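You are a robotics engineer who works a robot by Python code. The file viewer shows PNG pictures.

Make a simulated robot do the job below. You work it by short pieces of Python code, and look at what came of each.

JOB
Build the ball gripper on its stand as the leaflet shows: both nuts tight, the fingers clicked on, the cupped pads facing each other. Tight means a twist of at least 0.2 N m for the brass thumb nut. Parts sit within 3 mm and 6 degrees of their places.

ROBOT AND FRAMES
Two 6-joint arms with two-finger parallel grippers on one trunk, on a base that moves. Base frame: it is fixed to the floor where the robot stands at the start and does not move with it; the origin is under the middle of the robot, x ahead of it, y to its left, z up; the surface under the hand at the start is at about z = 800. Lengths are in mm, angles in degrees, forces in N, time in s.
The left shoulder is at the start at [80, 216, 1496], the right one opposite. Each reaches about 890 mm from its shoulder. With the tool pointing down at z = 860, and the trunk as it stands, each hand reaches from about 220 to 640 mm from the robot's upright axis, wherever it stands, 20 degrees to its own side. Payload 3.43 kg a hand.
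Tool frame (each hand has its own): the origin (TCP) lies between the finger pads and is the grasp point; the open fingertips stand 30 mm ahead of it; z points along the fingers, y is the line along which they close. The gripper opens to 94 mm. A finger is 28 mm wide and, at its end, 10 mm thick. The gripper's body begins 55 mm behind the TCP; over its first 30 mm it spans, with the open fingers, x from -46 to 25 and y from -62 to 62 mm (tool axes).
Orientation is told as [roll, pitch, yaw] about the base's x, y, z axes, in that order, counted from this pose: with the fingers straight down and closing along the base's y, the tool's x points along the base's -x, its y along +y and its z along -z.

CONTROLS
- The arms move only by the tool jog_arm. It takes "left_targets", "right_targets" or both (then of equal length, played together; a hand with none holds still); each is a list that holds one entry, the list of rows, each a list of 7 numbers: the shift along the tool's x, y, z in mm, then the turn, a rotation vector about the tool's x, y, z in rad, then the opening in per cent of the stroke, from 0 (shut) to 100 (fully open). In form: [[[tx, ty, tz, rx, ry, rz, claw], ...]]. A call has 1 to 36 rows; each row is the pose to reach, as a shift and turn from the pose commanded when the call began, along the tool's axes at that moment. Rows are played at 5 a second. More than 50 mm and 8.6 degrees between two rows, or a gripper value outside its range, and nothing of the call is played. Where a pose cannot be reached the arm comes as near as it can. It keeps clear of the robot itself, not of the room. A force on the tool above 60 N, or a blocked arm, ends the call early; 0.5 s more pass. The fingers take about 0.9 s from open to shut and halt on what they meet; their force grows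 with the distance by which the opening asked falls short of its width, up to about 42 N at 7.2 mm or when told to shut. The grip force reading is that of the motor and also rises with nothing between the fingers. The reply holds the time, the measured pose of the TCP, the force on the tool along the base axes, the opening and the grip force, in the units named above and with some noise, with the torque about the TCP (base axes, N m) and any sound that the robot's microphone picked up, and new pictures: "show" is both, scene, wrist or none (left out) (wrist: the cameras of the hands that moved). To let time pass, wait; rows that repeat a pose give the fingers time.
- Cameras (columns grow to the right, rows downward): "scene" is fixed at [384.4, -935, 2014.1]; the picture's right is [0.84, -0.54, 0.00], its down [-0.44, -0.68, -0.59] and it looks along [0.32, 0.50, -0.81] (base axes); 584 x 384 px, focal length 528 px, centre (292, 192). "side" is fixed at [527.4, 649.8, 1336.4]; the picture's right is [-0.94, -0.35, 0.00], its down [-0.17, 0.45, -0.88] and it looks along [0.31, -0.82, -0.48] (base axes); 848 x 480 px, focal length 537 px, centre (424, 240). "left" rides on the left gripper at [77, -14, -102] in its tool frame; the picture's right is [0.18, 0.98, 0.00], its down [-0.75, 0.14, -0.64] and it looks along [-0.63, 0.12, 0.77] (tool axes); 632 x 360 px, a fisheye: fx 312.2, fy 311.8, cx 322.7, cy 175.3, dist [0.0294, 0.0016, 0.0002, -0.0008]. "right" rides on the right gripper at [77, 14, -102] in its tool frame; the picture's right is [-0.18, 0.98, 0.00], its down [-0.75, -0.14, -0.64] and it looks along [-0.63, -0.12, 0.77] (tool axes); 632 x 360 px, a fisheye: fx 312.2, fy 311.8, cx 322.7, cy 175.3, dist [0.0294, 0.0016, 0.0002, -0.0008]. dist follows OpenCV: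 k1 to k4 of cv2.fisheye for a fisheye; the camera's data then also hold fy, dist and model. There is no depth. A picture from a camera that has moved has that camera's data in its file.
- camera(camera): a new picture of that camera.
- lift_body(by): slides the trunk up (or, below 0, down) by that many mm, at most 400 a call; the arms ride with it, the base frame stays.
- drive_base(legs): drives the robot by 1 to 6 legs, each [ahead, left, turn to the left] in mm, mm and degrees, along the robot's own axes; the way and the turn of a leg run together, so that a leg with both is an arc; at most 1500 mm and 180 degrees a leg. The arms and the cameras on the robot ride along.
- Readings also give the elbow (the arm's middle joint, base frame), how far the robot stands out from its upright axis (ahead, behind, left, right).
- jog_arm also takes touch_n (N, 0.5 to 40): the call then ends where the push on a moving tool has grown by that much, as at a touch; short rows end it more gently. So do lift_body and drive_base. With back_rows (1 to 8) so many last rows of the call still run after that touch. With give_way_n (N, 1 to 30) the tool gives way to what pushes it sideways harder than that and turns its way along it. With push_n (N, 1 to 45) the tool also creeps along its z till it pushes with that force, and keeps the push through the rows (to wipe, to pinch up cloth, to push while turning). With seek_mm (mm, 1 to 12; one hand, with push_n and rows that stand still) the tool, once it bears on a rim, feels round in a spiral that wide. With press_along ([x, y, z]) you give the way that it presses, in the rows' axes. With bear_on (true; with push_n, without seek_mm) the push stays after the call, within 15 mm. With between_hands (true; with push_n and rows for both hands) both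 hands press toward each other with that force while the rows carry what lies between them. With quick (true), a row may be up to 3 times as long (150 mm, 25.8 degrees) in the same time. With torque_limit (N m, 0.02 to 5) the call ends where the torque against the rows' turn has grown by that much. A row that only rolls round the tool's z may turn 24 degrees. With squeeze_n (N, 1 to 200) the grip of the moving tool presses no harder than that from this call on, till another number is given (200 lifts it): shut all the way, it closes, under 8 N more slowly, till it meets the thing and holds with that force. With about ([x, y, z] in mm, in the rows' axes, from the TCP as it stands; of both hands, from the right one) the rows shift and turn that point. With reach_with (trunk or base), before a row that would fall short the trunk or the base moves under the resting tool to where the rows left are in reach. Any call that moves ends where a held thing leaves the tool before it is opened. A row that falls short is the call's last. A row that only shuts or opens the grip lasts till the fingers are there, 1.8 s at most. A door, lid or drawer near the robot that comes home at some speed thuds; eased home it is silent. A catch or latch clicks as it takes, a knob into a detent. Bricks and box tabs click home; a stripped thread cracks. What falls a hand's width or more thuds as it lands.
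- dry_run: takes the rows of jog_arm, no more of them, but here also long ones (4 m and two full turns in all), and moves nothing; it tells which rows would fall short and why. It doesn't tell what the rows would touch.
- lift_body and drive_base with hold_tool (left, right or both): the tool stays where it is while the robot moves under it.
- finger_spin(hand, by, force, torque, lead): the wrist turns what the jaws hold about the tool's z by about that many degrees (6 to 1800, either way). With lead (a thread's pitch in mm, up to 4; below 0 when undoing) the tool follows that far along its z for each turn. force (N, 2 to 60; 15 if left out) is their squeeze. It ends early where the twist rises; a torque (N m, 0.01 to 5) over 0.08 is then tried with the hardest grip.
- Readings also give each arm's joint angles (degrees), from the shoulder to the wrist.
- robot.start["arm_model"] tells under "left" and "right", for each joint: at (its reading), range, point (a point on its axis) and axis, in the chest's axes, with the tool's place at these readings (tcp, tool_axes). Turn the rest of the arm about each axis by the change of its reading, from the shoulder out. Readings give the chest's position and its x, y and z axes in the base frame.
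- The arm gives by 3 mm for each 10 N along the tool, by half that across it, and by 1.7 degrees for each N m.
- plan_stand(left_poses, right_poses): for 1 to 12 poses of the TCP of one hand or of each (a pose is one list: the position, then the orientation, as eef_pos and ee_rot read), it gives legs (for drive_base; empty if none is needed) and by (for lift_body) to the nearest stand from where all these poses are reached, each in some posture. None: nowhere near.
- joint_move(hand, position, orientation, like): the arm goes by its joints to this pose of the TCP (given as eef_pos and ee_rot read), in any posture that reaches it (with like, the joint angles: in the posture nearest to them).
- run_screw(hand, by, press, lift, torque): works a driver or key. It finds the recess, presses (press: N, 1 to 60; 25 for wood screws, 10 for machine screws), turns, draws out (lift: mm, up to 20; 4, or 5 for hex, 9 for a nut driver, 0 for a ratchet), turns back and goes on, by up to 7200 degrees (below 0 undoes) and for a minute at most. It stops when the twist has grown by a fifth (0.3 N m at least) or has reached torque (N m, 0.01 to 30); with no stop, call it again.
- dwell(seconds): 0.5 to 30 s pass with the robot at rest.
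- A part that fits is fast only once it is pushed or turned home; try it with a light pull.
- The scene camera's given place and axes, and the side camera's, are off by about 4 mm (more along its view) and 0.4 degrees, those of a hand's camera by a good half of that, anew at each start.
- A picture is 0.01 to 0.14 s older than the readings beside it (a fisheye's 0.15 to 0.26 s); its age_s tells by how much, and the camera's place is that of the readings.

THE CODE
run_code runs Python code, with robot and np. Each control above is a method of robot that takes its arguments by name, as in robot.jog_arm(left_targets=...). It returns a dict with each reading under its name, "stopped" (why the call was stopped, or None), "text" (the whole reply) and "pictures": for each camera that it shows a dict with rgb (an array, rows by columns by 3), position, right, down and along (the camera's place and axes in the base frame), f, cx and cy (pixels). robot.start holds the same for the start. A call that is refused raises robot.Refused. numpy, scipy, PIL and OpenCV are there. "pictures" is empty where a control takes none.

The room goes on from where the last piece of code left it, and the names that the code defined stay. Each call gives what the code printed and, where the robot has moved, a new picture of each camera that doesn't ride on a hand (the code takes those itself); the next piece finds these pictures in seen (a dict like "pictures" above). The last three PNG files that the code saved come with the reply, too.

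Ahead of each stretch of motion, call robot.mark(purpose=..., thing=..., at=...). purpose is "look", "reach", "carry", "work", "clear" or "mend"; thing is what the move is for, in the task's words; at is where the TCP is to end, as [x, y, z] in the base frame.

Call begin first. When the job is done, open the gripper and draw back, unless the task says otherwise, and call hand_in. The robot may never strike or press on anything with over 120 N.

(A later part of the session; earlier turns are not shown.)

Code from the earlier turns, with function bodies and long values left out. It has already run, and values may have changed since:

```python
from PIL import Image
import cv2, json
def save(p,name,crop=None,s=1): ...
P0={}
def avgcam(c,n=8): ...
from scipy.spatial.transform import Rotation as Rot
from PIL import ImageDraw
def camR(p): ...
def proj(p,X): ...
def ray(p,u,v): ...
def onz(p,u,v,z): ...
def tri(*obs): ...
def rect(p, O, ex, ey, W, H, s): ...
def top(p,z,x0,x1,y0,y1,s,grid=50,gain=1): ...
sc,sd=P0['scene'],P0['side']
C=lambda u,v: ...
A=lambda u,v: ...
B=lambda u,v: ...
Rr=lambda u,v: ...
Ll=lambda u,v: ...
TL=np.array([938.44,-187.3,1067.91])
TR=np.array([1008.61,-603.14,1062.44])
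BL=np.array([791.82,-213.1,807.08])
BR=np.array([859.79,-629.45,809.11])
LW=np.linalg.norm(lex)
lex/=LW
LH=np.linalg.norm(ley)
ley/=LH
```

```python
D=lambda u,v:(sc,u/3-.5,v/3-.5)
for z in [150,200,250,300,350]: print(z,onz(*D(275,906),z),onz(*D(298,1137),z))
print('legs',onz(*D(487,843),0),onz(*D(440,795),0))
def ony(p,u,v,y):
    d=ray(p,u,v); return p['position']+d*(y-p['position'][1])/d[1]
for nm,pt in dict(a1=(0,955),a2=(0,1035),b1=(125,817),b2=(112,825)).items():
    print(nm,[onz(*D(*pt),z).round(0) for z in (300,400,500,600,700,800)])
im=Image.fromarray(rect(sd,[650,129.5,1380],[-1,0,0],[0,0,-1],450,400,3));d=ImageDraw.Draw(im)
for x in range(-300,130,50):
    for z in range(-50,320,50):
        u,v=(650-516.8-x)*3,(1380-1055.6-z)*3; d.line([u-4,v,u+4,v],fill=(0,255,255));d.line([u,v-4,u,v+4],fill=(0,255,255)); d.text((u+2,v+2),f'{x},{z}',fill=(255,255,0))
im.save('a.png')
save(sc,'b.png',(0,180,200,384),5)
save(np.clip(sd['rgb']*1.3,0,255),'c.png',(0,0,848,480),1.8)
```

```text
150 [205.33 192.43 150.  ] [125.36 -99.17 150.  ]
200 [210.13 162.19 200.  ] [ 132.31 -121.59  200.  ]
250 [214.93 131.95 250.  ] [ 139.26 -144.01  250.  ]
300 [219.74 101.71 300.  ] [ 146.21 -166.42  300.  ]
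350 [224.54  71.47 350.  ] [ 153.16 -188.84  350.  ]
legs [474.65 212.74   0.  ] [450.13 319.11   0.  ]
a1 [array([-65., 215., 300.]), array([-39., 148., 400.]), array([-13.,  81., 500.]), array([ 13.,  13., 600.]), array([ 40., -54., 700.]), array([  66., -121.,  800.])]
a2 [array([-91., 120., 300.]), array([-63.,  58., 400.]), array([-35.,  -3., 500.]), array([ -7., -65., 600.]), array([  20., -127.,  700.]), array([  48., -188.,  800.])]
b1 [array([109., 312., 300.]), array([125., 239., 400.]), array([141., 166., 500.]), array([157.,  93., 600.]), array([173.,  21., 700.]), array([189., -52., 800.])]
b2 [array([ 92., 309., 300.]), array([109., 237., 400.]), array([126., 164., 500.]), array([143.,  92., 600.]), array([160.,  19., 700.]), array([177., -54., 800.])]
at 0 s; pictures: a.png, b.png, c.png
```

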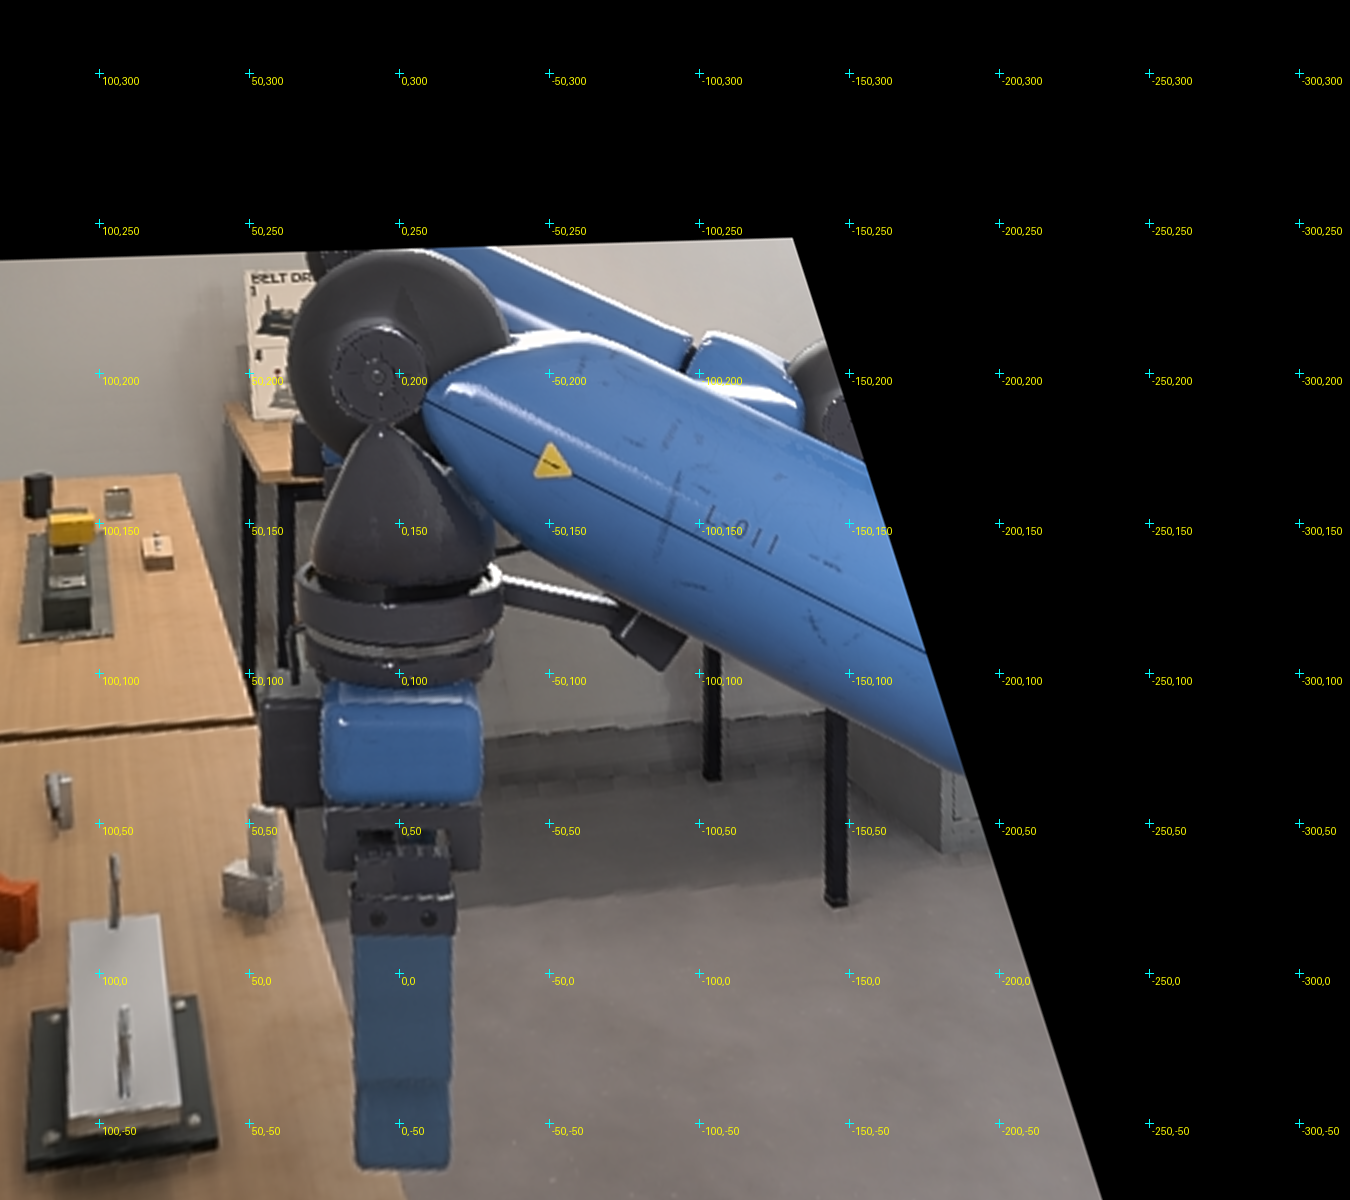

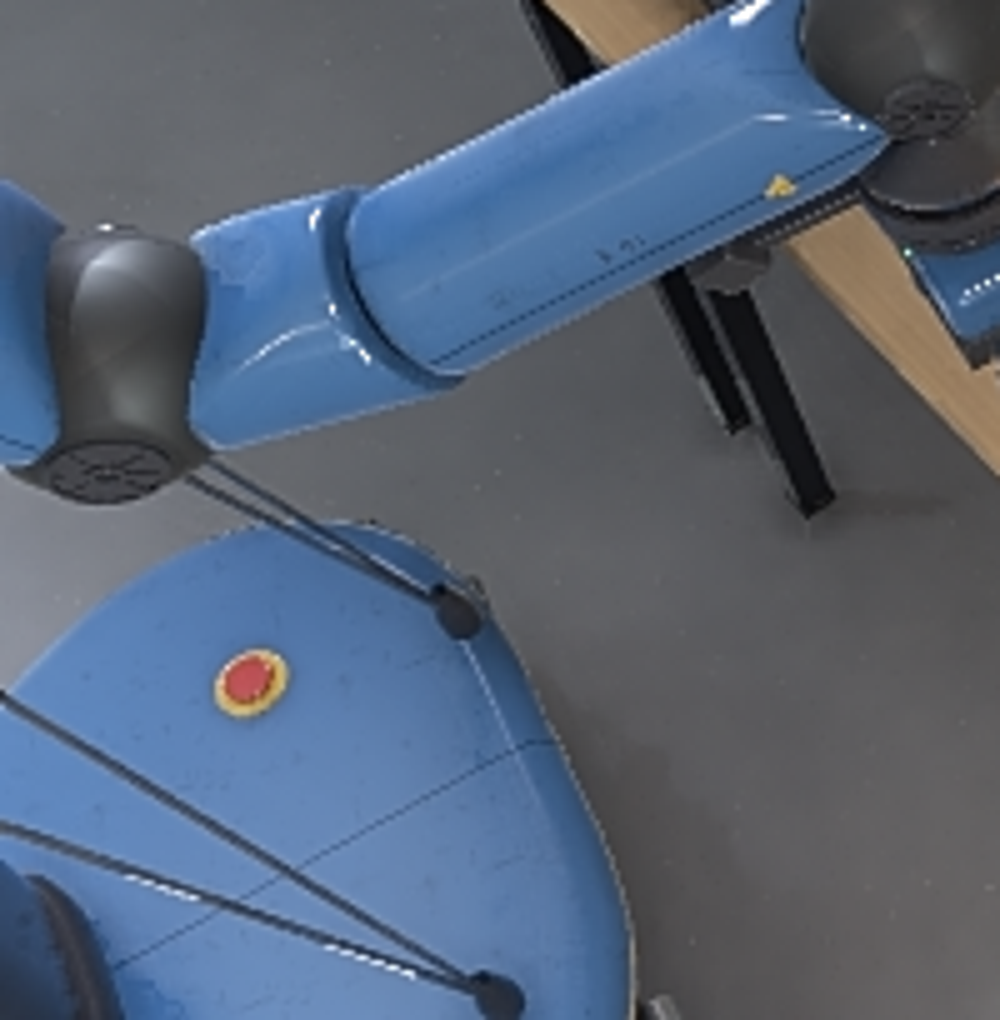

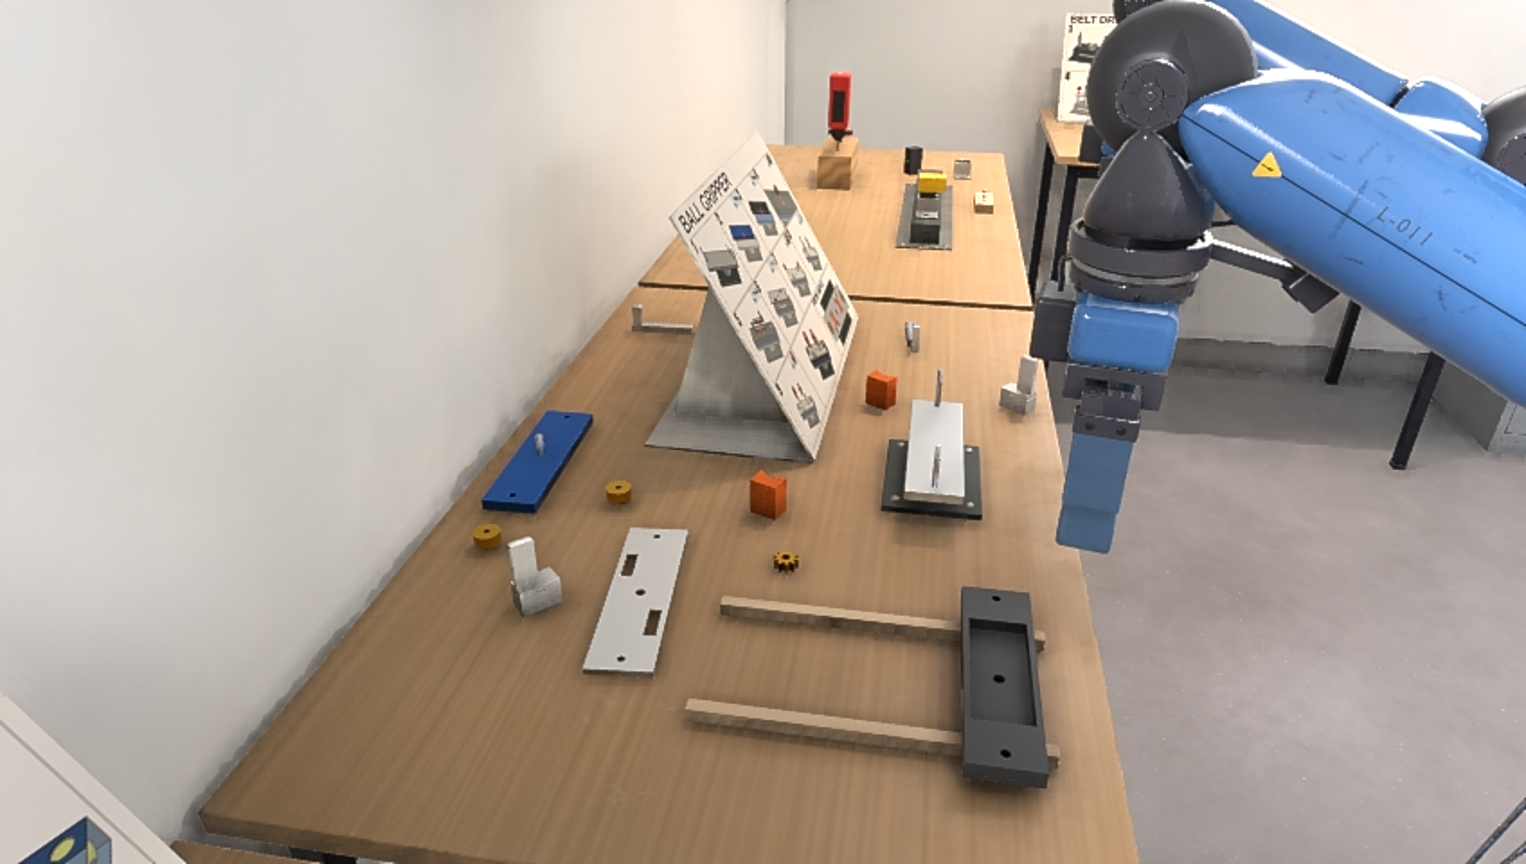

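```python
E=lambda u,v:(sc,u/5-.5,180+v/5-.5)
for nm,pt in dict(seam0=(115,968),seam1=(520,745),seam2=(555,743),estop=(252,682),b1=(457,612),b2=(498,997),wheel=(660,1005),wheel2=(472,585),edge=(635,1000)).items(): print(nm,[onz(*E(*pt),z).round(0) for z in (100,200,250,300)])
save(sd,'a.png',(760,400,848,480),10)
r1=ray(sd,1478/1.8,860/1.8);r2=ray(sd,1524/1.8,808/1.8);n=np.cross(r1,r2)
for pt in [(457,612),(200,470)]:
    d=ray(*E(*pt));t=((sd['position']-sc['position'])@n)/(d@n);print(sc['position']+t*d)
print(robot.plan_stand(left_poses=[[1065,-115,835,0,0,-78]]))
print(robot.plan_stand(right_poses=[[1065,-115,835,0,0,102]]))
print(robot.plan_stand(right_poses=[[1145,-483,850,0,0,14]]))
print([m for m in dir(robot) if not m.startswith('_')])
import time
```

```text
seam0 [array([-105.,   91.,  100.]), array([-79.,  37., 200.]), array([-67.,  10., 250.]), array([-54., -16., 300.])]
seam1 [array([201.,  92., 100.]), array([210.,  38., 200.]), array([215.,  11., 250.]), array([220., -16., 300.])]
seam2 [array([223.,  79., 100.]), array([232.,  26., 200.]), array([236.,  -1., 250.]), array([240., -27., 300.])]
estop [array([ 47., 252., 100.]), array([ 64., 190., 200.]), array([ 73., 159., 250.]), array([ 82., 128., 300.])]
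b1 [array([199., 222., 100.]), array([209., 161., 200.]), array([214., 131., 250.]), array([218., 101., 300.])]
b2 [array([119., -79., 100.]), array([ 133., -123.,  200.]), array([ 140., -146.,  250.]), array([ 146., -168.,  300.])]
wheel [array([ 214., -147.,  100.]), array([ 223., -188.,  200.]), array([ 227., -209.,  250.]), array([ 231., -229.,  300.])]
wheel2 [array([217., 237., 100.]), array([226., 176., 200.]), array([230., 145., 250.]), array([235., 115., 300.])]
edge [array([ 200., -134.,  100.]), array([ 210., -176.,  200.]), array([ 214., -197.,  250.]), array([ 219., -218.,  300.])]
[233.33   7.74 453.95]
[174.25 -11.32 740.49]
{'stopped': None, 'text': 'legs: [[375.0, -300.0, 0.0], [0.0, 0.0, -60.0]]\nby: -200.0', 'legs': [[375.0, -300.0, 0.0], [0.0, 0.0, -60.0]], 'by': -200.0, 'pictures': {}}
{'stopped': None, 'text': 'legs: [[375.0, -225.0, 0.0], [0.0, 0.0, 90.0]]\nby: -200.0', 'legs': [[375.0, -225.0, 0.0], [0.0, 0.0, 90.0]], 'by': -200.0, 'pictures': {}}
{'stopped': None, 'text': 'legs: [[375.0, -300.0, 0.0], [0.0, 0.0, 30.0]]\nby: -300.0', 'legs': [[375.0, -300.0, 0.0], [0.0, 0.0, 30.0]], 'by': -300.0, 'pictures': {}}
['Refused', 'start']
at 0 s; pictures: scene, side, a.png
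```

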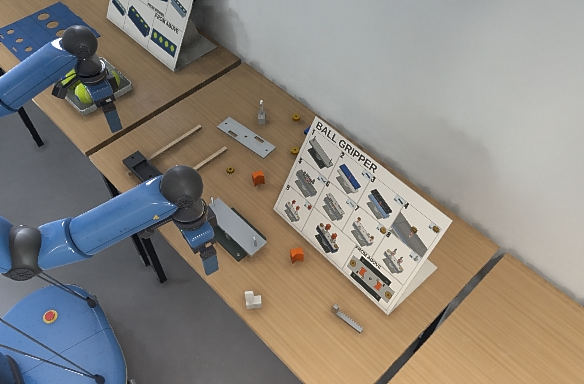

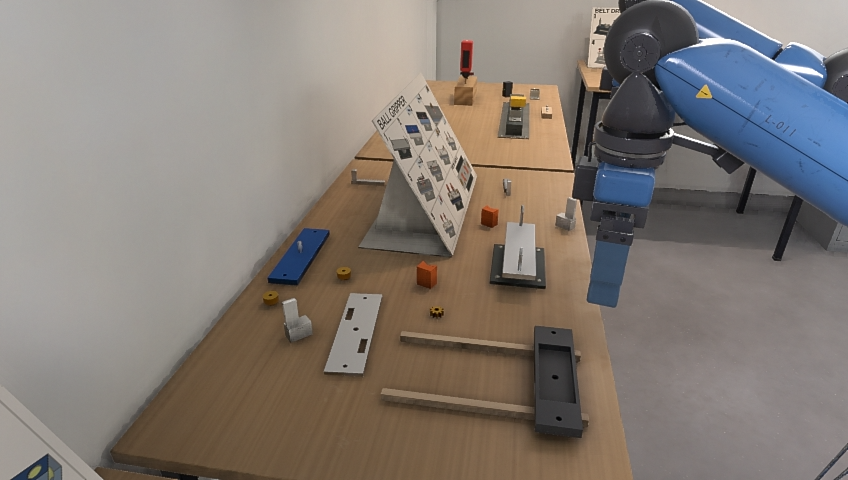

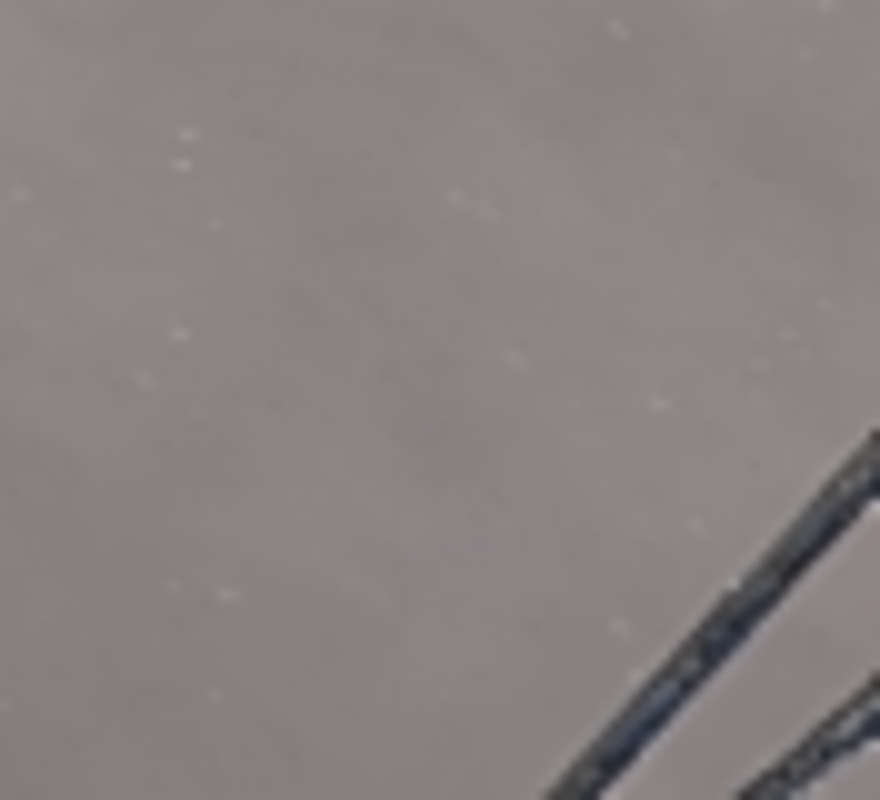

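```python
def plane(p,a,b):
    n=np.cross(ray(p,*a),ray(p,*b));return n/np.linalg.norm(n)
sr={'s1':((760+57-.5,479.5),(847.5,400+45.8-.5)),'s2':((760+76.5-.5,479.5),(847.5,400+70-.5))}
cr={'b_up':(E(445,597)[1:],E(208,460)[1:]),'b_lo':(E(437,603)[1:],E(188,478)[1:]),'a_up':(E(478,980)[1:],E(0,692)[1:]),'a_lo':(E(475,990)[1:],E(0,825)[1:])}
for k,(a,b) in sr.items():
    n=plane(sd,a,b)
    for k2,pts in cr.items():
        o=[]
        for pt in pts:
            d=ray(sc,*pt);t=((sd['position']-sc['position'])@n)/(d@n);X=sc['position']+t*d;o.append((X.round(0),proj(sd,X).round(0)))
        print(k,k2,o)
save(sc,'a.png',(0,260,140,384),10)
save(P0['left'],'b.png',(0,0,200,120),5)
```

```text
s1 b_up [(array([233.,   6., 480.]), array([741., 562.])), (array([180.,  -7., 740.]), array([840., 454.]))]
s1 b_lo [(array([228.,   0., 487.]), array([746., 558.])), (array([169., -20., 750.]), array([849., 443.]))]
s1 a_up [(array([ 143., -163.,  327.]), array([759., 543.])), (array([  73., -140.,  828.]), array([926., 359.]))]
s1 a_lo [(array([ 140., -169.,  328.]), array([761., 541.])), (array([  47., -186.,  797.]), array([925., 360.]))]
s2 b_up [(array([233.,   5., 481.]), array([741., 562.])), (array([176.,   9., 717.]), array([840., 476.]))]
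s2 b_lo [(array([228.,   1., 487.]), array([746., 558.])), (array([165.,  -2., 726.]), array([850., 467.]))]
s2 a_up [(array([ 143., -160.,  321.]), array([759., 547.])), (array([  62., -111.,  786.]), array([930., 397.]))]
s2 a_lo [(array([ 139., -165.,  320.]), array([761., 545.])), (array([  34., -158.,  750.]), array([929., 398.]))]
at 0 s; pictures: a.png, b.png
```

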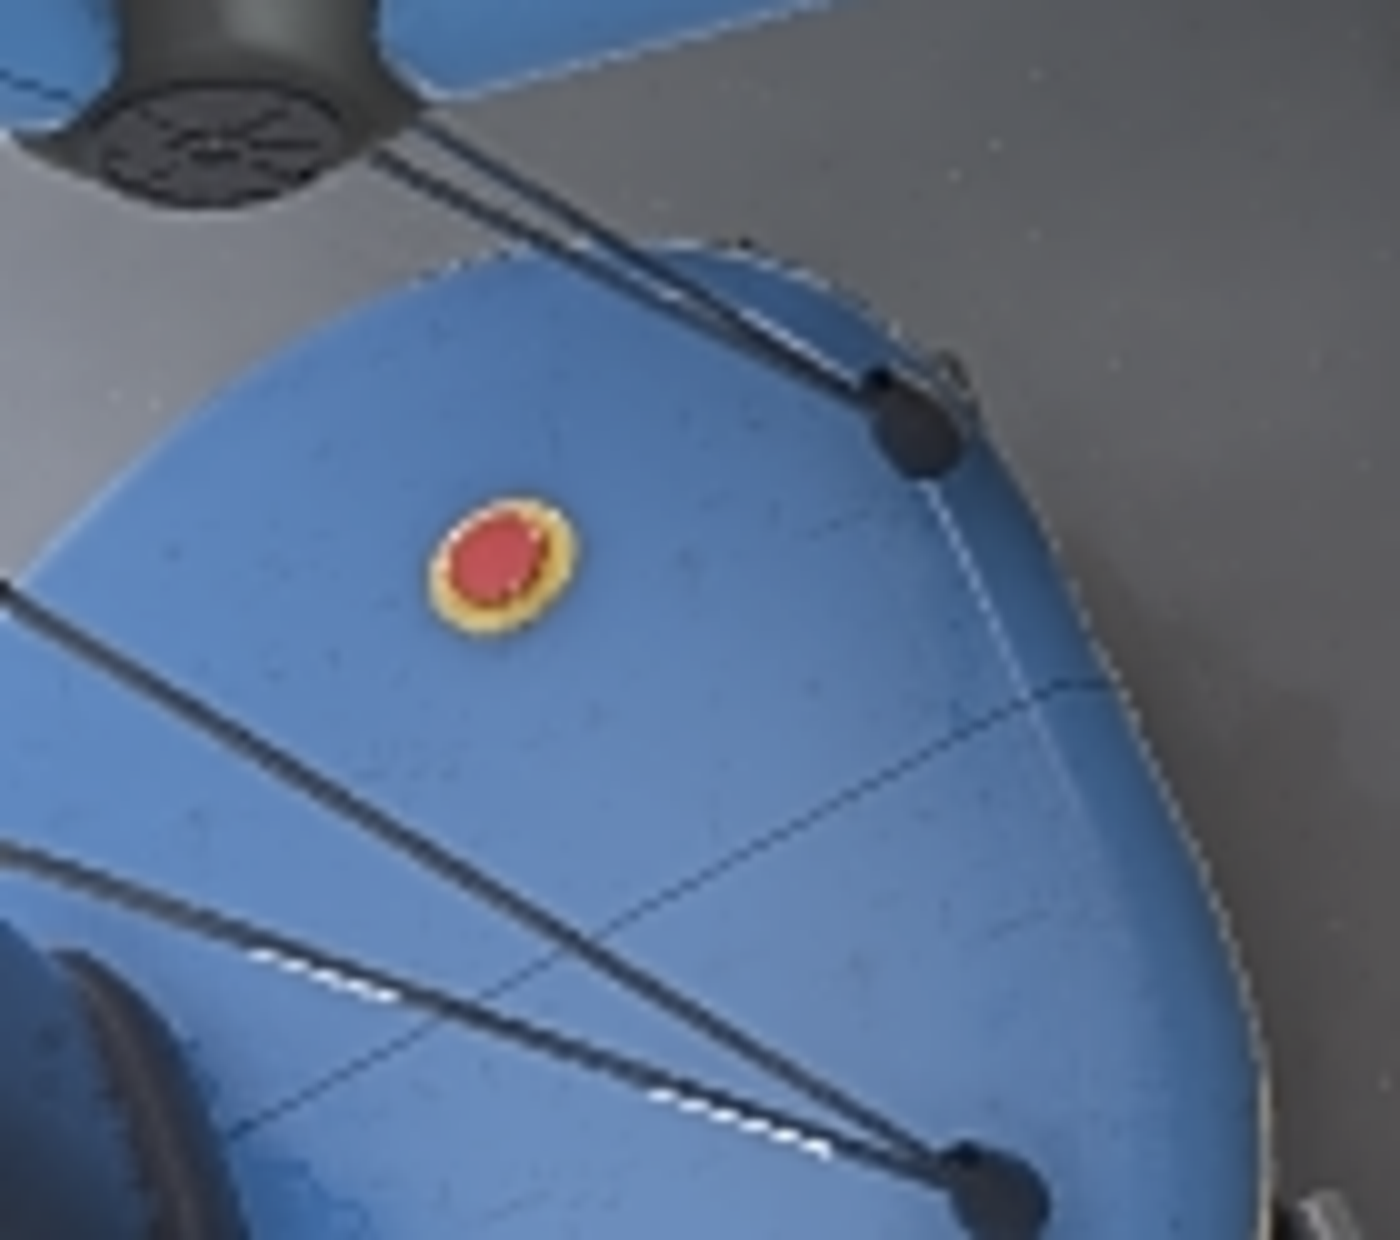

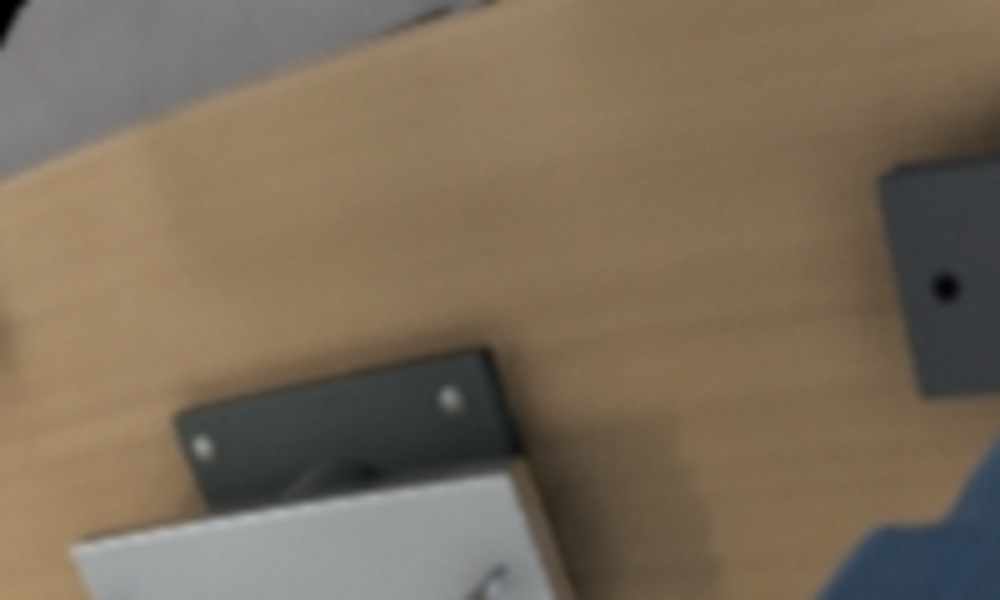

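```python
r=robot.camera(camera='left');print(r['text']);print(r.keys())
for p,pts in [(sc,[D(272,472)[1:],D(560,778)[1:],D(899,1148)[1:]]),(sd,[(1139/1.8,863/1.8),(1083/1.8,560/1.8),(1033/1.8,312/1.8)]),(sd,[(203/1.8,815/1.8),(640/1.8,291/1.8)]),(sc,[D(727,188)[1:],(499,249)])]:
    print([onz(p,*q,804).round(0) for q in pts])
R0=np.diag([-1.,1,-1])
def RR(rpy): return Rot.from_euler('xyz',rpy,degrees=True).as_matrix()@R0
def rpy_of(R): return Rot.from_matrix(R@R0).as_euler('xyz',degrees=True)
p=P0['left'];T=np.array(robot.start['left_eef_pos'])
for q in [(283,380),(215,512),(1012,470),(1062,585)]:
    d=ray(*Ll(*q));X=p['position']+d*(T[0]-25-p['position'][0])/d[0];print(X-T)
L=[robot.camera(camera='left')['pictures']['left'] for i in range(6)]
print([l['position'] for l in L]);print([l['along']*100 for l in L])
```

```text
taken
dict_keys(['stopped', 'text', 'taken', 'pictures'])
[array([431., 246., 804.]), array([ 518., -223.,  804.]), array([ 591., -645.,  804.])]
[array([448., 188., 804.]), array([ 506., -132.,  804.]), array([ 625., -743.,  804.])]
[array([1031.,  368.,  804.]), array([1209., -617.,  804.])]
[array([1024.,  371.,  804.]), array([1223., -644.,  804.])]
[-25.   -48.61  51.88]
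[-25.   -48.27  71.34]
[-25.    47.83  51.67]
[-25.    47.61  70.72]
[array([ 439.5,  114.9, 1156.2]), array([ 439.5,  114.9, 1156.2]), array([ 439.5,  114.9, 1156.2]), array([ 439.5,  114.9, 1156.2]), array([ 439.5,  114.9, 1156.2]), array([ 439.5,  114.9, 1156.2])]
[array([ 63.09,  11.91, -76.67]), array([ 63.09,  11.91, -76.67]), array([ 63.09,  11.91, -76.67]), array([ 63.09,  11.91, -76.67]), array([ 63.09,  11.91, -76.67]), array([ 63.09,  11.91, -76.67])]
at 0 s; pictures: none, as the robot has not moved
```

```python
TA=np.radians(10);EU=np.array([np.cos(TA),np.sin(TA),0]);EV=np.array([-np.sin(TA),np.cos(TA),0]);EZ=np.array([0,0,1.])
def UV(u,v,z): return u*EU+v*EV+z*EZ
def toUV(X): return np.array([X@EU,X@EV,X[2]])
def orth(M): U,_,V=np.linalg.svd(M);return U@V
Mr=orth(R0.T@camR(P0['right']));Ml=orth(R0.T@camR(P0['left']))
MOUNT={'left':(np.array([76.8,-14.4,-102.]),Ml),'right':(np.array([76.8,14.4,-102.]),Mr)}
last=dict(robot.start);OPEN={'left':94.,'right':94.}
def tool_from(p,h):
    t,M=MOUNT[h];R=orth(camR(p))@M.T;return p['position']-R@t,R
def pose(h): return tool_from(robot.camera(camera=h)['pictures'][h],h)
def show(r,hs=('left','right')):
    print('t',r.get('clock'),'stopped',r['stopped'],'base',r.get('robot x, y, heading'),'chest',r.get('chest position'))
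    for h in hs:
        P,R=pose(h);print(' ',h,'read',r[h+'_eef_pos'],r[h+'_ee_rot'],'cam',P,rpy_of(R),'uv',toUV(P)[:2],'F',r[h+'_wrist_force'],'T',r[h+'_ft_torque'],'w',r[h+'_width'],r[h+'_gripper_force'],'q',r[h+'_joint angles'])
    known=('clock','left_e','right_e','left_wr','right_wr','left_ft','right_ft','left_wi','right_wi','left_gr','right_gr','left_jo','right_jo','trunk tr','robot x','stands out','chest ')
    for l in r['text'].split('\n'):
        if not l.startswith(known) or 'mean' in l: print('   |',l)
def path(h,wps,v=36,w=7.5,n=None,start=None,ease=True):
    # wps: (pos,rpy or R or None,opening mm or None); a rounded path, eased at both ends
    P,R=start or pose(h);pts=[(P,R,OPEN[h])]
    for p,o,g in wps:
        pts.append((pts[-1][0] if p is None else np.array(p,float),pts[-1][1] if o is None else (np.array(o) if np.ndim(o)==2 else RR(o)),pts[-1][2] if g is None else g))
    seg=[max(np.linalg.norm(b[0]-a[0])/v,np.degrees(Rot.from_matrix(a[1].T@b[1]).magnitude())/w,abs(b[2]-a[2])/25,1e-3) for a,b in zip(pts,pts[1:])]
    S=np.r_[0,np.cumsum(seg)];N=n or int(np.ceil(S[-1]+(1.2 if ease else 0)))
    wt=np.ones(N)
    if ease and N>2: wt[0]=wt[-1]=.45
    ss=np.cumsum(wt)/wt.sum()*S[-1];out=[]
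    def at(s):
        i=min(np.searchsorted(S,s,side='right')-1,len(seg)-1);f=(s-S[i])/seg[i];a,b=pts[i],pts[i+1]
        return a[0]+f*(b[0]-a[0]),a[1]@Rot.from_rotvec(f*Rot.from_matrix(a[1].T@b[1]).as_rotvec()).as_matrix(),a[2]+f*(b[2]-a[2])
    for s in ss:
        p,Rm,g=at(min(s,S[-1]));e=max(0,min(.8,s,S[-1]-s));p=np.mean([at(s+k*e)[0] for k in(-1,-.5,0,.5,1)],0);out.append((p,Rm,g))
    return out,(P,R)
def rows_of(pl,st):
    P,R=st;return [[*map(float,R.T@(p-P)),*map(float,Rot.from_matrix(R.T@Rm).as_rotvec()),float(np.clip(g/94*100,0,100))] for p,Rm,g in pl]
def call(fn,hs=('left','right'),quiet=False,**k):
    global last
    r=getattr(robot,fn)(**k);last=r
    if not quiet or r['stopped']: show(r,hs)
    return r
def go(h,wps,v=36,w=7.5,dry=False,hold=0,n=None,quiet=False,**k):
    pl,st=path(h,wps,v,w,n);rows=rows_of(pl,st);rows+=[rows[-1]]*hold
    if dry: print(len(rows),robot.dry_run(**{h+'_targets':[rows]})['text']);return pl
    r=call('jog_arm',(h,),quiet,**{h+'_targets':[rows]},**k);OPEN[h]=pl[-1][2];return r
def go2(wl,wr,v=36,w=7.5,dry=False,**k):
    n=max(len(path('left',wl,v,w)[0]),len(path('right',wr,v,w)[0]))
    a,b=path('left',wl,v,w,n),path('right',wr,v,w,n);kw=dict(left_targets=[rows_of(*a)],right_targets=[rows_of(*b)])
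    if dry: print(n,robot.dry_run(**kw)['text']);return a[0],b[0]
    r=call('jog_arm',**kw,**k);OPEN['left']=a[0][-1][2];OPEN['right']=b[0][-1][2];return r
def Rz(a): return Rot.from_euler('z',a,degrees=True).as_matrix()
def arm(h,P,R,base,cz):
    Sh=np.array([base[0],base[1],cz])+Rz(base[2])@np.array([79.6,215.7 if h=='left' else -215.7,0]);W=P-205*R[:,2]
    dv=W-Sh;d=np.hypot(*dv[:2]);r=np.linalg.norm(dv);az=np.arctan2(dv[1],dv[0]);e=np.array([np.cos(az),np.sin(az),0])
    a=np.arccos(np.clip((319.7**2+r*r-364.3**2)/(2*319.7*r),-1,1));sl=np.arctan2(-dv[2],d)-a
    El=W+319.7*(-e*np.cos(sl)+EZ*np.sin(sl));th=sl-np.radians(6.7);fa=e*np.cos(th)-EZ*np.sin(th)
    return dict(Sh=Sh,W=W,El=El,fa=fa,r=r,d=d,az=(np.degrees(az)-base[2]+180)%360-180,j6=np.degrees(np.arccos(fa@R[:,2])),slope=np.degrees(th))
def leg_to(x,y,hd):
    b=last['robot x, y, heading'];dl=(Rz(b[2]).T@np.array([x-b[0],y-b[1],0]))[:2];t=np.radians(hd-b[2])
    if abs(t)>1e-3: dl=np.linalg.solve(np.array([[np.sin(t),np.cos(t)-1],[1-np.cos(t),np.sin(t)]])/t,dl)
    return [float(dl[0]),float(dl[1]),float(hd-b[2])]
S1=[*UV(278,-205,0)[:2],-20];print(S1,leg_to(*S1))
def before(X,S): return Rz(S[2]).T@(X-np.array([S[0],S[1],0]))
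pl=before(UV(800,-150,1020),S1);pr=before(UV(400,-720,1050),S1);print(pl,pr)
go2([(pl,[0,0,-58],76)],[(pr,[0,0,0],None)],dry=True)
for nm,X,cz in [('blue',UV(1029,-269,835),1300),('stand',UV(615,-307,880),1494),('hous',UV(557,3,845),1494),('nut',UV(1023,-139,835),1340)]:
    print(nm,{k:np.round(v) for k,v in arm('left',X,RR([0,0,0]),S1,cz).items()})
```

```text
[np.float64(309.37443175911454), np.float64(-153.611395976096), -20] [333.25233705810285, -98.11651372677781, -20.0]
[ 424.57  308.63 1020.  ] [ 363.16 -385.   1050.  ]
9 right hand would fall short: row 3, 4, 5, 6, 7, 8, 9 (row 3: joint 5 at its end (1 is at the shoulder); short by 11.0 mm and 0.0 degrees; no clear posture reaches the last pose from here; it does with the base -71.0 mm ahead and 71.0 to the left; it does with the tool turned by [-15.0, 0.0, 0.0] degrees about the base axes; with reach_with the robot looks for a place from which the rows are in reach)
blue {'Sh': array([ 458.,   22., 1300.]), 'W': array([1060.,  -86., 1040.]), 'El': array([ 749.,  -30., 1087.]), 'fa': array([ 1., -0., -0.]), 'r': np.float64(665.0), 'd': np.float64(612.0), 'az': np.float64(10.0), 'j6': np.float64(88.0), 'slope': np.float64(2.0)}
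stand {'Sh': array([ 458.,   22., 1494.]), 'W': array([ 659., -196., 1085.]), 'El': array([ 444.,   37., 1130.]), 'fa': array([ 1., -1., -0.]), 'r': np.float64(505.0), 'd': np.float64(296.0), 'az': np.float64(-27.0), 'j6': np.float64(89.0), 'slope': np.float64(1.0)}
hous {'Sh': array([ 458.,   22., 1494.]), 'W': array([ 548.,  100., 1050.]), 'El': array([ 325.,  -93., 1175.]), 'fa': array([ 1.,  1., -0.]), 'r': np.float64(460.0), 'd': np.float64(119.0), 'az': np.float64(61.0), 'j6': np.float64(74.0), 'slope': np.float64(16.0)}
nut {'Sh': array([ 458.,   22., 1340.]), 'W': array([1032.,   41., 1040.]), 'El': array([ 715.,   30., 1082.]), 'fa': array([ 1.,  0., -0.]), 'r': np.float64(648.0), 'd': np.float64(574.0), 'az': np.float64(22.0), 'j6': np.float64(89.0), 'slope': np.float64(1.0)}
at 0 s; pictures: scene, side
```

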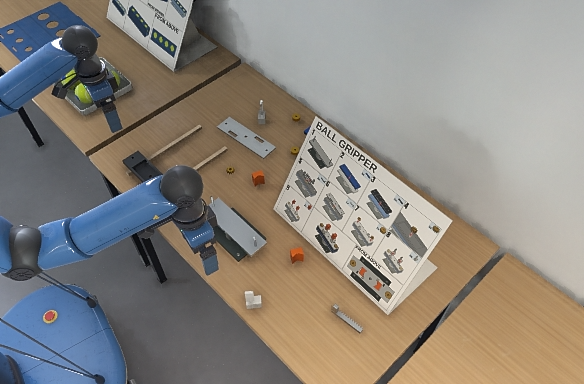

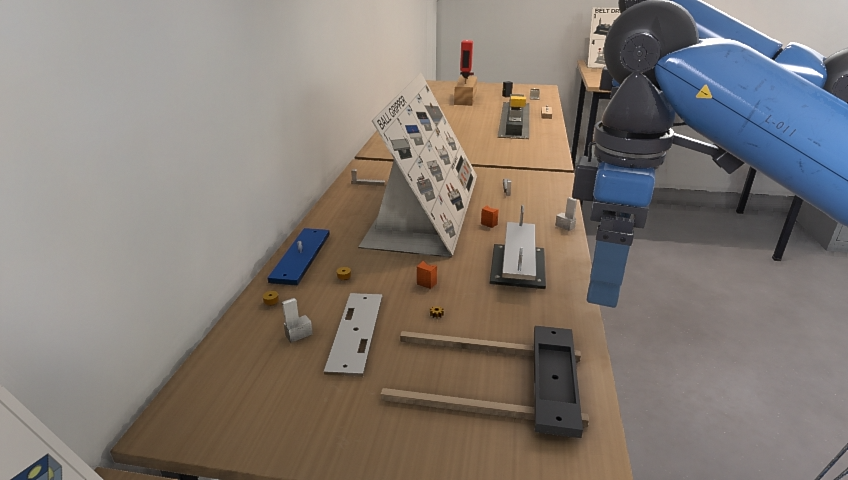

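```python
pr=before(UV(395,-720,1020),S1)
go2([(pl,[0,0,-58],76)],[(pr,[0,0,0],None)],dry=True);
for v in (3,-27,-57):
    go('left',[(before(UV(557,v,940),S1),[0,0,-60],76),(before(UV(557,v,850),S1),None,None)],dry=True);
go('left',[(before(UV(615,-307,1000),S1),[0,0,-60],76),(before(UV(615,-307,880),S1),None,None)],dry=True);
```

```text
9 every row is in reach
16 left hand would fall short: row 10, 11, 12, 13, 14, 15, 16 (row 10: the arm would meet the robot's body; short by 19.0 mm and 3.0 degrees; no clear posture reaches the last pose from here; it does with the base 100.0 mm ahead and 0.0 to the left; it does with the tool turned by [7.0, -13.0, 0.0] degrees about the base axes; with reach_with the robot looks for a place from which the rows are in reach)
16 left hand would fall short: row 11, 12, 13, 14, 15, 16 (row 11: the arm would meet the robot's body; short by 28.0 mm and 4.0 degrees; no clear posture reaches the last pose from here; it does with the base 100.0 mm ahead and 0.0 to the left; it does with the tool turned by [-4.0, -14.0, 0.0] degrees about the base axes; with reach_with the robot looks for a place from which the rows are in reach)
15 left hand would fall short: row 11, 12, 13, 14, 15 (row 11: the arm would meet the robot's body; short by 20.0 mm and 3.0 degrees; no clear posture reaches the last pose from here; it does with the base 100.0 mm ahead and 0.0 to the left; it does with the tool turned by [4.0, 14.0, 0.0] degrees about the base axes; with reach_with the robot looks for a place from which the rows are in reach)
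13 every row is in reach
at 0 s; pictures: scene, side
```

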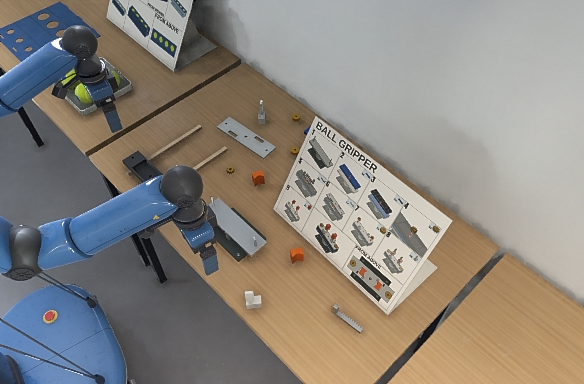

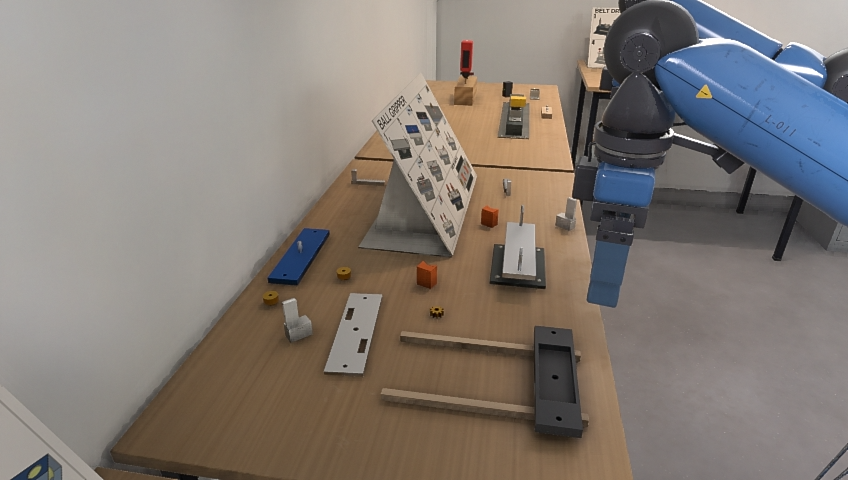

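```python
for u,v,hd in [(275,-290,-10),(275,-320,-10),(275,-300,-5),(275,-340,-15),(270,-230,-5),(270,-200,-8)]:
    S=[*UV(u,v,0)[:2],hd];print(u,v,hd,arm('left',UV(1029,-269,835),RR([0,0,0]),S,1260)['d'])
    go('left',[(before(UV(557,3,940),S),[0,0,-80-hd],76),(before(UV(557,3,845),S),None,None)],dry=True);
```

```text
275 -290 -10 624.8212047452628
17 left hand would fall short: row 10, 11, 12, 13, 14, 15, 16, 17 (row 10: the arm would meet the robot's body; short by 14.0 mm and 2.0 degrees; no clear posture reaches the last pose from here; it does with the base 71.0 mm ahead and 71.0 to the left; it does with the tool turned by [-10.0, 28.0, 0.0] degrees about the base axes; with reach_with the robot looks for a place from which the rows are in reach)
275 -320 -10 618.0886054649719
17 left hand would fall short: row 10, 11, 12, 13, 14, 15, 16, 17 (row 10: the arm would meet the robot's body; short by 29.0 mm and 4.0 degrees; no clear posture reaches the last pose from here; it does with the base 71.0 mm ahead and 71.0 to the left; it does with the tool turned by [-10.0, 28.0, 0.0] degrees about the base axes; with reach_with the robot looks for a place from which the rows are in reach)
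275 -300 -5 640.7535375585925
16 left hand would fall short: row 10, 11, 12, 13, 14, 15, 16 (row 10: the arm would meet the robot's body; short by 19.0 mm and 3.0 degrees; no clear posture reaches the last pose from here; it does with the base -71.0 mm ahead and 71.0 to the left; it does with the tool turned by [-8.0, 29.0, 0.0] degrees about the base axes; with reach_with the robot looks for a place from which the rows are in reach)
275 -340 -15 597.6447354191477
19 left hand would fall short: row 10, 11, 12, 13, 14, 15, 16, 17, 18, 19 (row 10: the arm would meet the robot's body; short by 20.0 mm and 3.0 degrees; no clear posture reaches the last pose from here; it does with the base 0.0 mm ahead and 100.0 to the left; it does with the tool turned by [-14.0, -6.0, 0.0] degrees about the base axes; with reach_with the robot looks for a place from which the rows are in reach)
270 -230 -5 666.0688364722471
14 left hand would fall short: row 10, 11, 12, 13, 14 (row 10: the arm would meet the robot's body; short by 21.0 mm and 4.0 degrees; no clear posture reaches the last pose from here; it does with the base 71.0 mm ahead and 71.0 to the left; it does with the tool turned by [8.0, 13.0, 0.0] degrees about the base axes; with reach_with the robot looks for a place from which the rows are in reach)
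270 -200 -8 665.2208800718585
14 left hand would fall short: row 10, 11, 12, 13, 14 (row 10: the arm would meet the robot's body; short by 10.0 mm and 2.0 degrees; no clear posture reaches the last pose from here; it does with the base 71.0 mm ahead and 71.0 to the left; it does with the tool turned by [7.0, 13.0, 0.0] degrees about the base axes; with reach_with the robot looks for a place from which the rows are in reach)
at 0 s; pictures: scene, side
```

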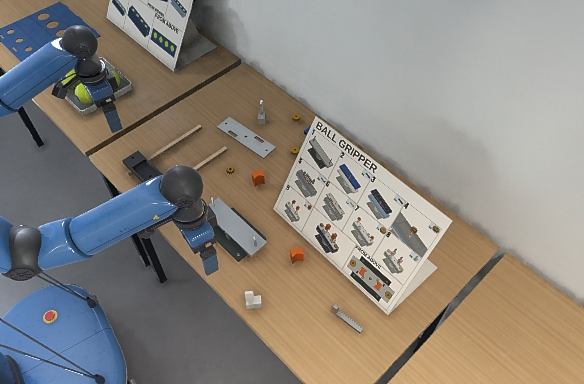

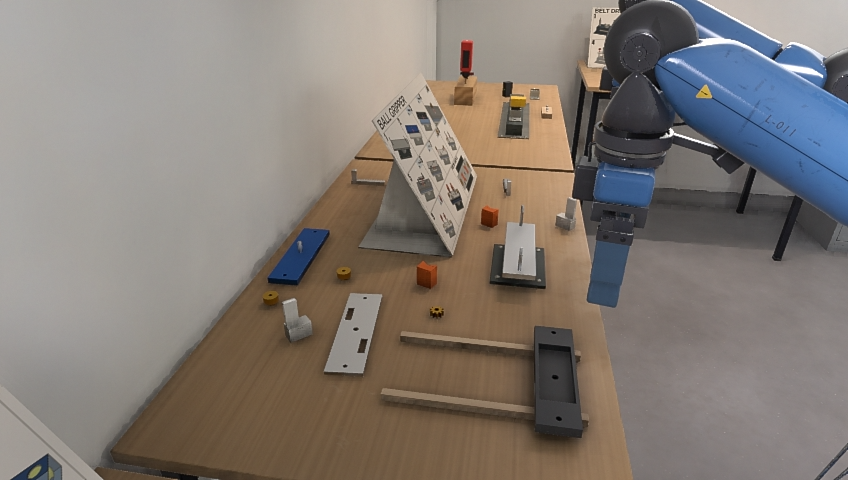

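```python
robot.mark(purpose='reach',thing='blue base plate',at=[1060,-86,836])
r=call('drive_base',legs=[leg_to(190,-190,-25)])
PICS={'0':P0}
def snap(name,cams=('left','right','scene','side'),n=6):
    PICS[name]={c:avgcam(c,n) for c in cams};return PICS[name]
P=snap('1');save(P['left'],'l.png',s=2);save(P['right'],'r.png',s=2);save(P['scene'],'s.png',(0,100,330,384),4)
```

```text
t 3.0 stopped None base [186.7, -192.6, -24.5] chest [189.8, -189.2, 1495.1]
  left read [713.1, -285.2, 1054.8] [0.0, 0.0, -24.4] cam [ 712.85 -283.68 1055.15] [ -0.15   0.01 -24.43] uv [ 652.76 -403.15] F [-0.3, 0.2, -0.4] T [-0.01, 0.03, 0.02] w 94.1 0.0 q [-11.2, 16.9, 0.0, 98.1, 0.0, -115.0, 11.2]
  right read [523.8, -732.0, 1055.8] [0.1, 0.0, -24.4] cam [ 522.83 -731.5  1054.9 ] [ -0.06  -0.06 -24.41] uv [ 387.87 -811.18] F [-0.3, 0.0, -0.3] T [0.0, 0.0, 0.02] w 94.0 0.2 q [17.4, 20.9, 0.0, 92.0, 0.0, -112.9, -17.4]
at 3 s; pictures: scene, side, l.png, r.png, s.png
```

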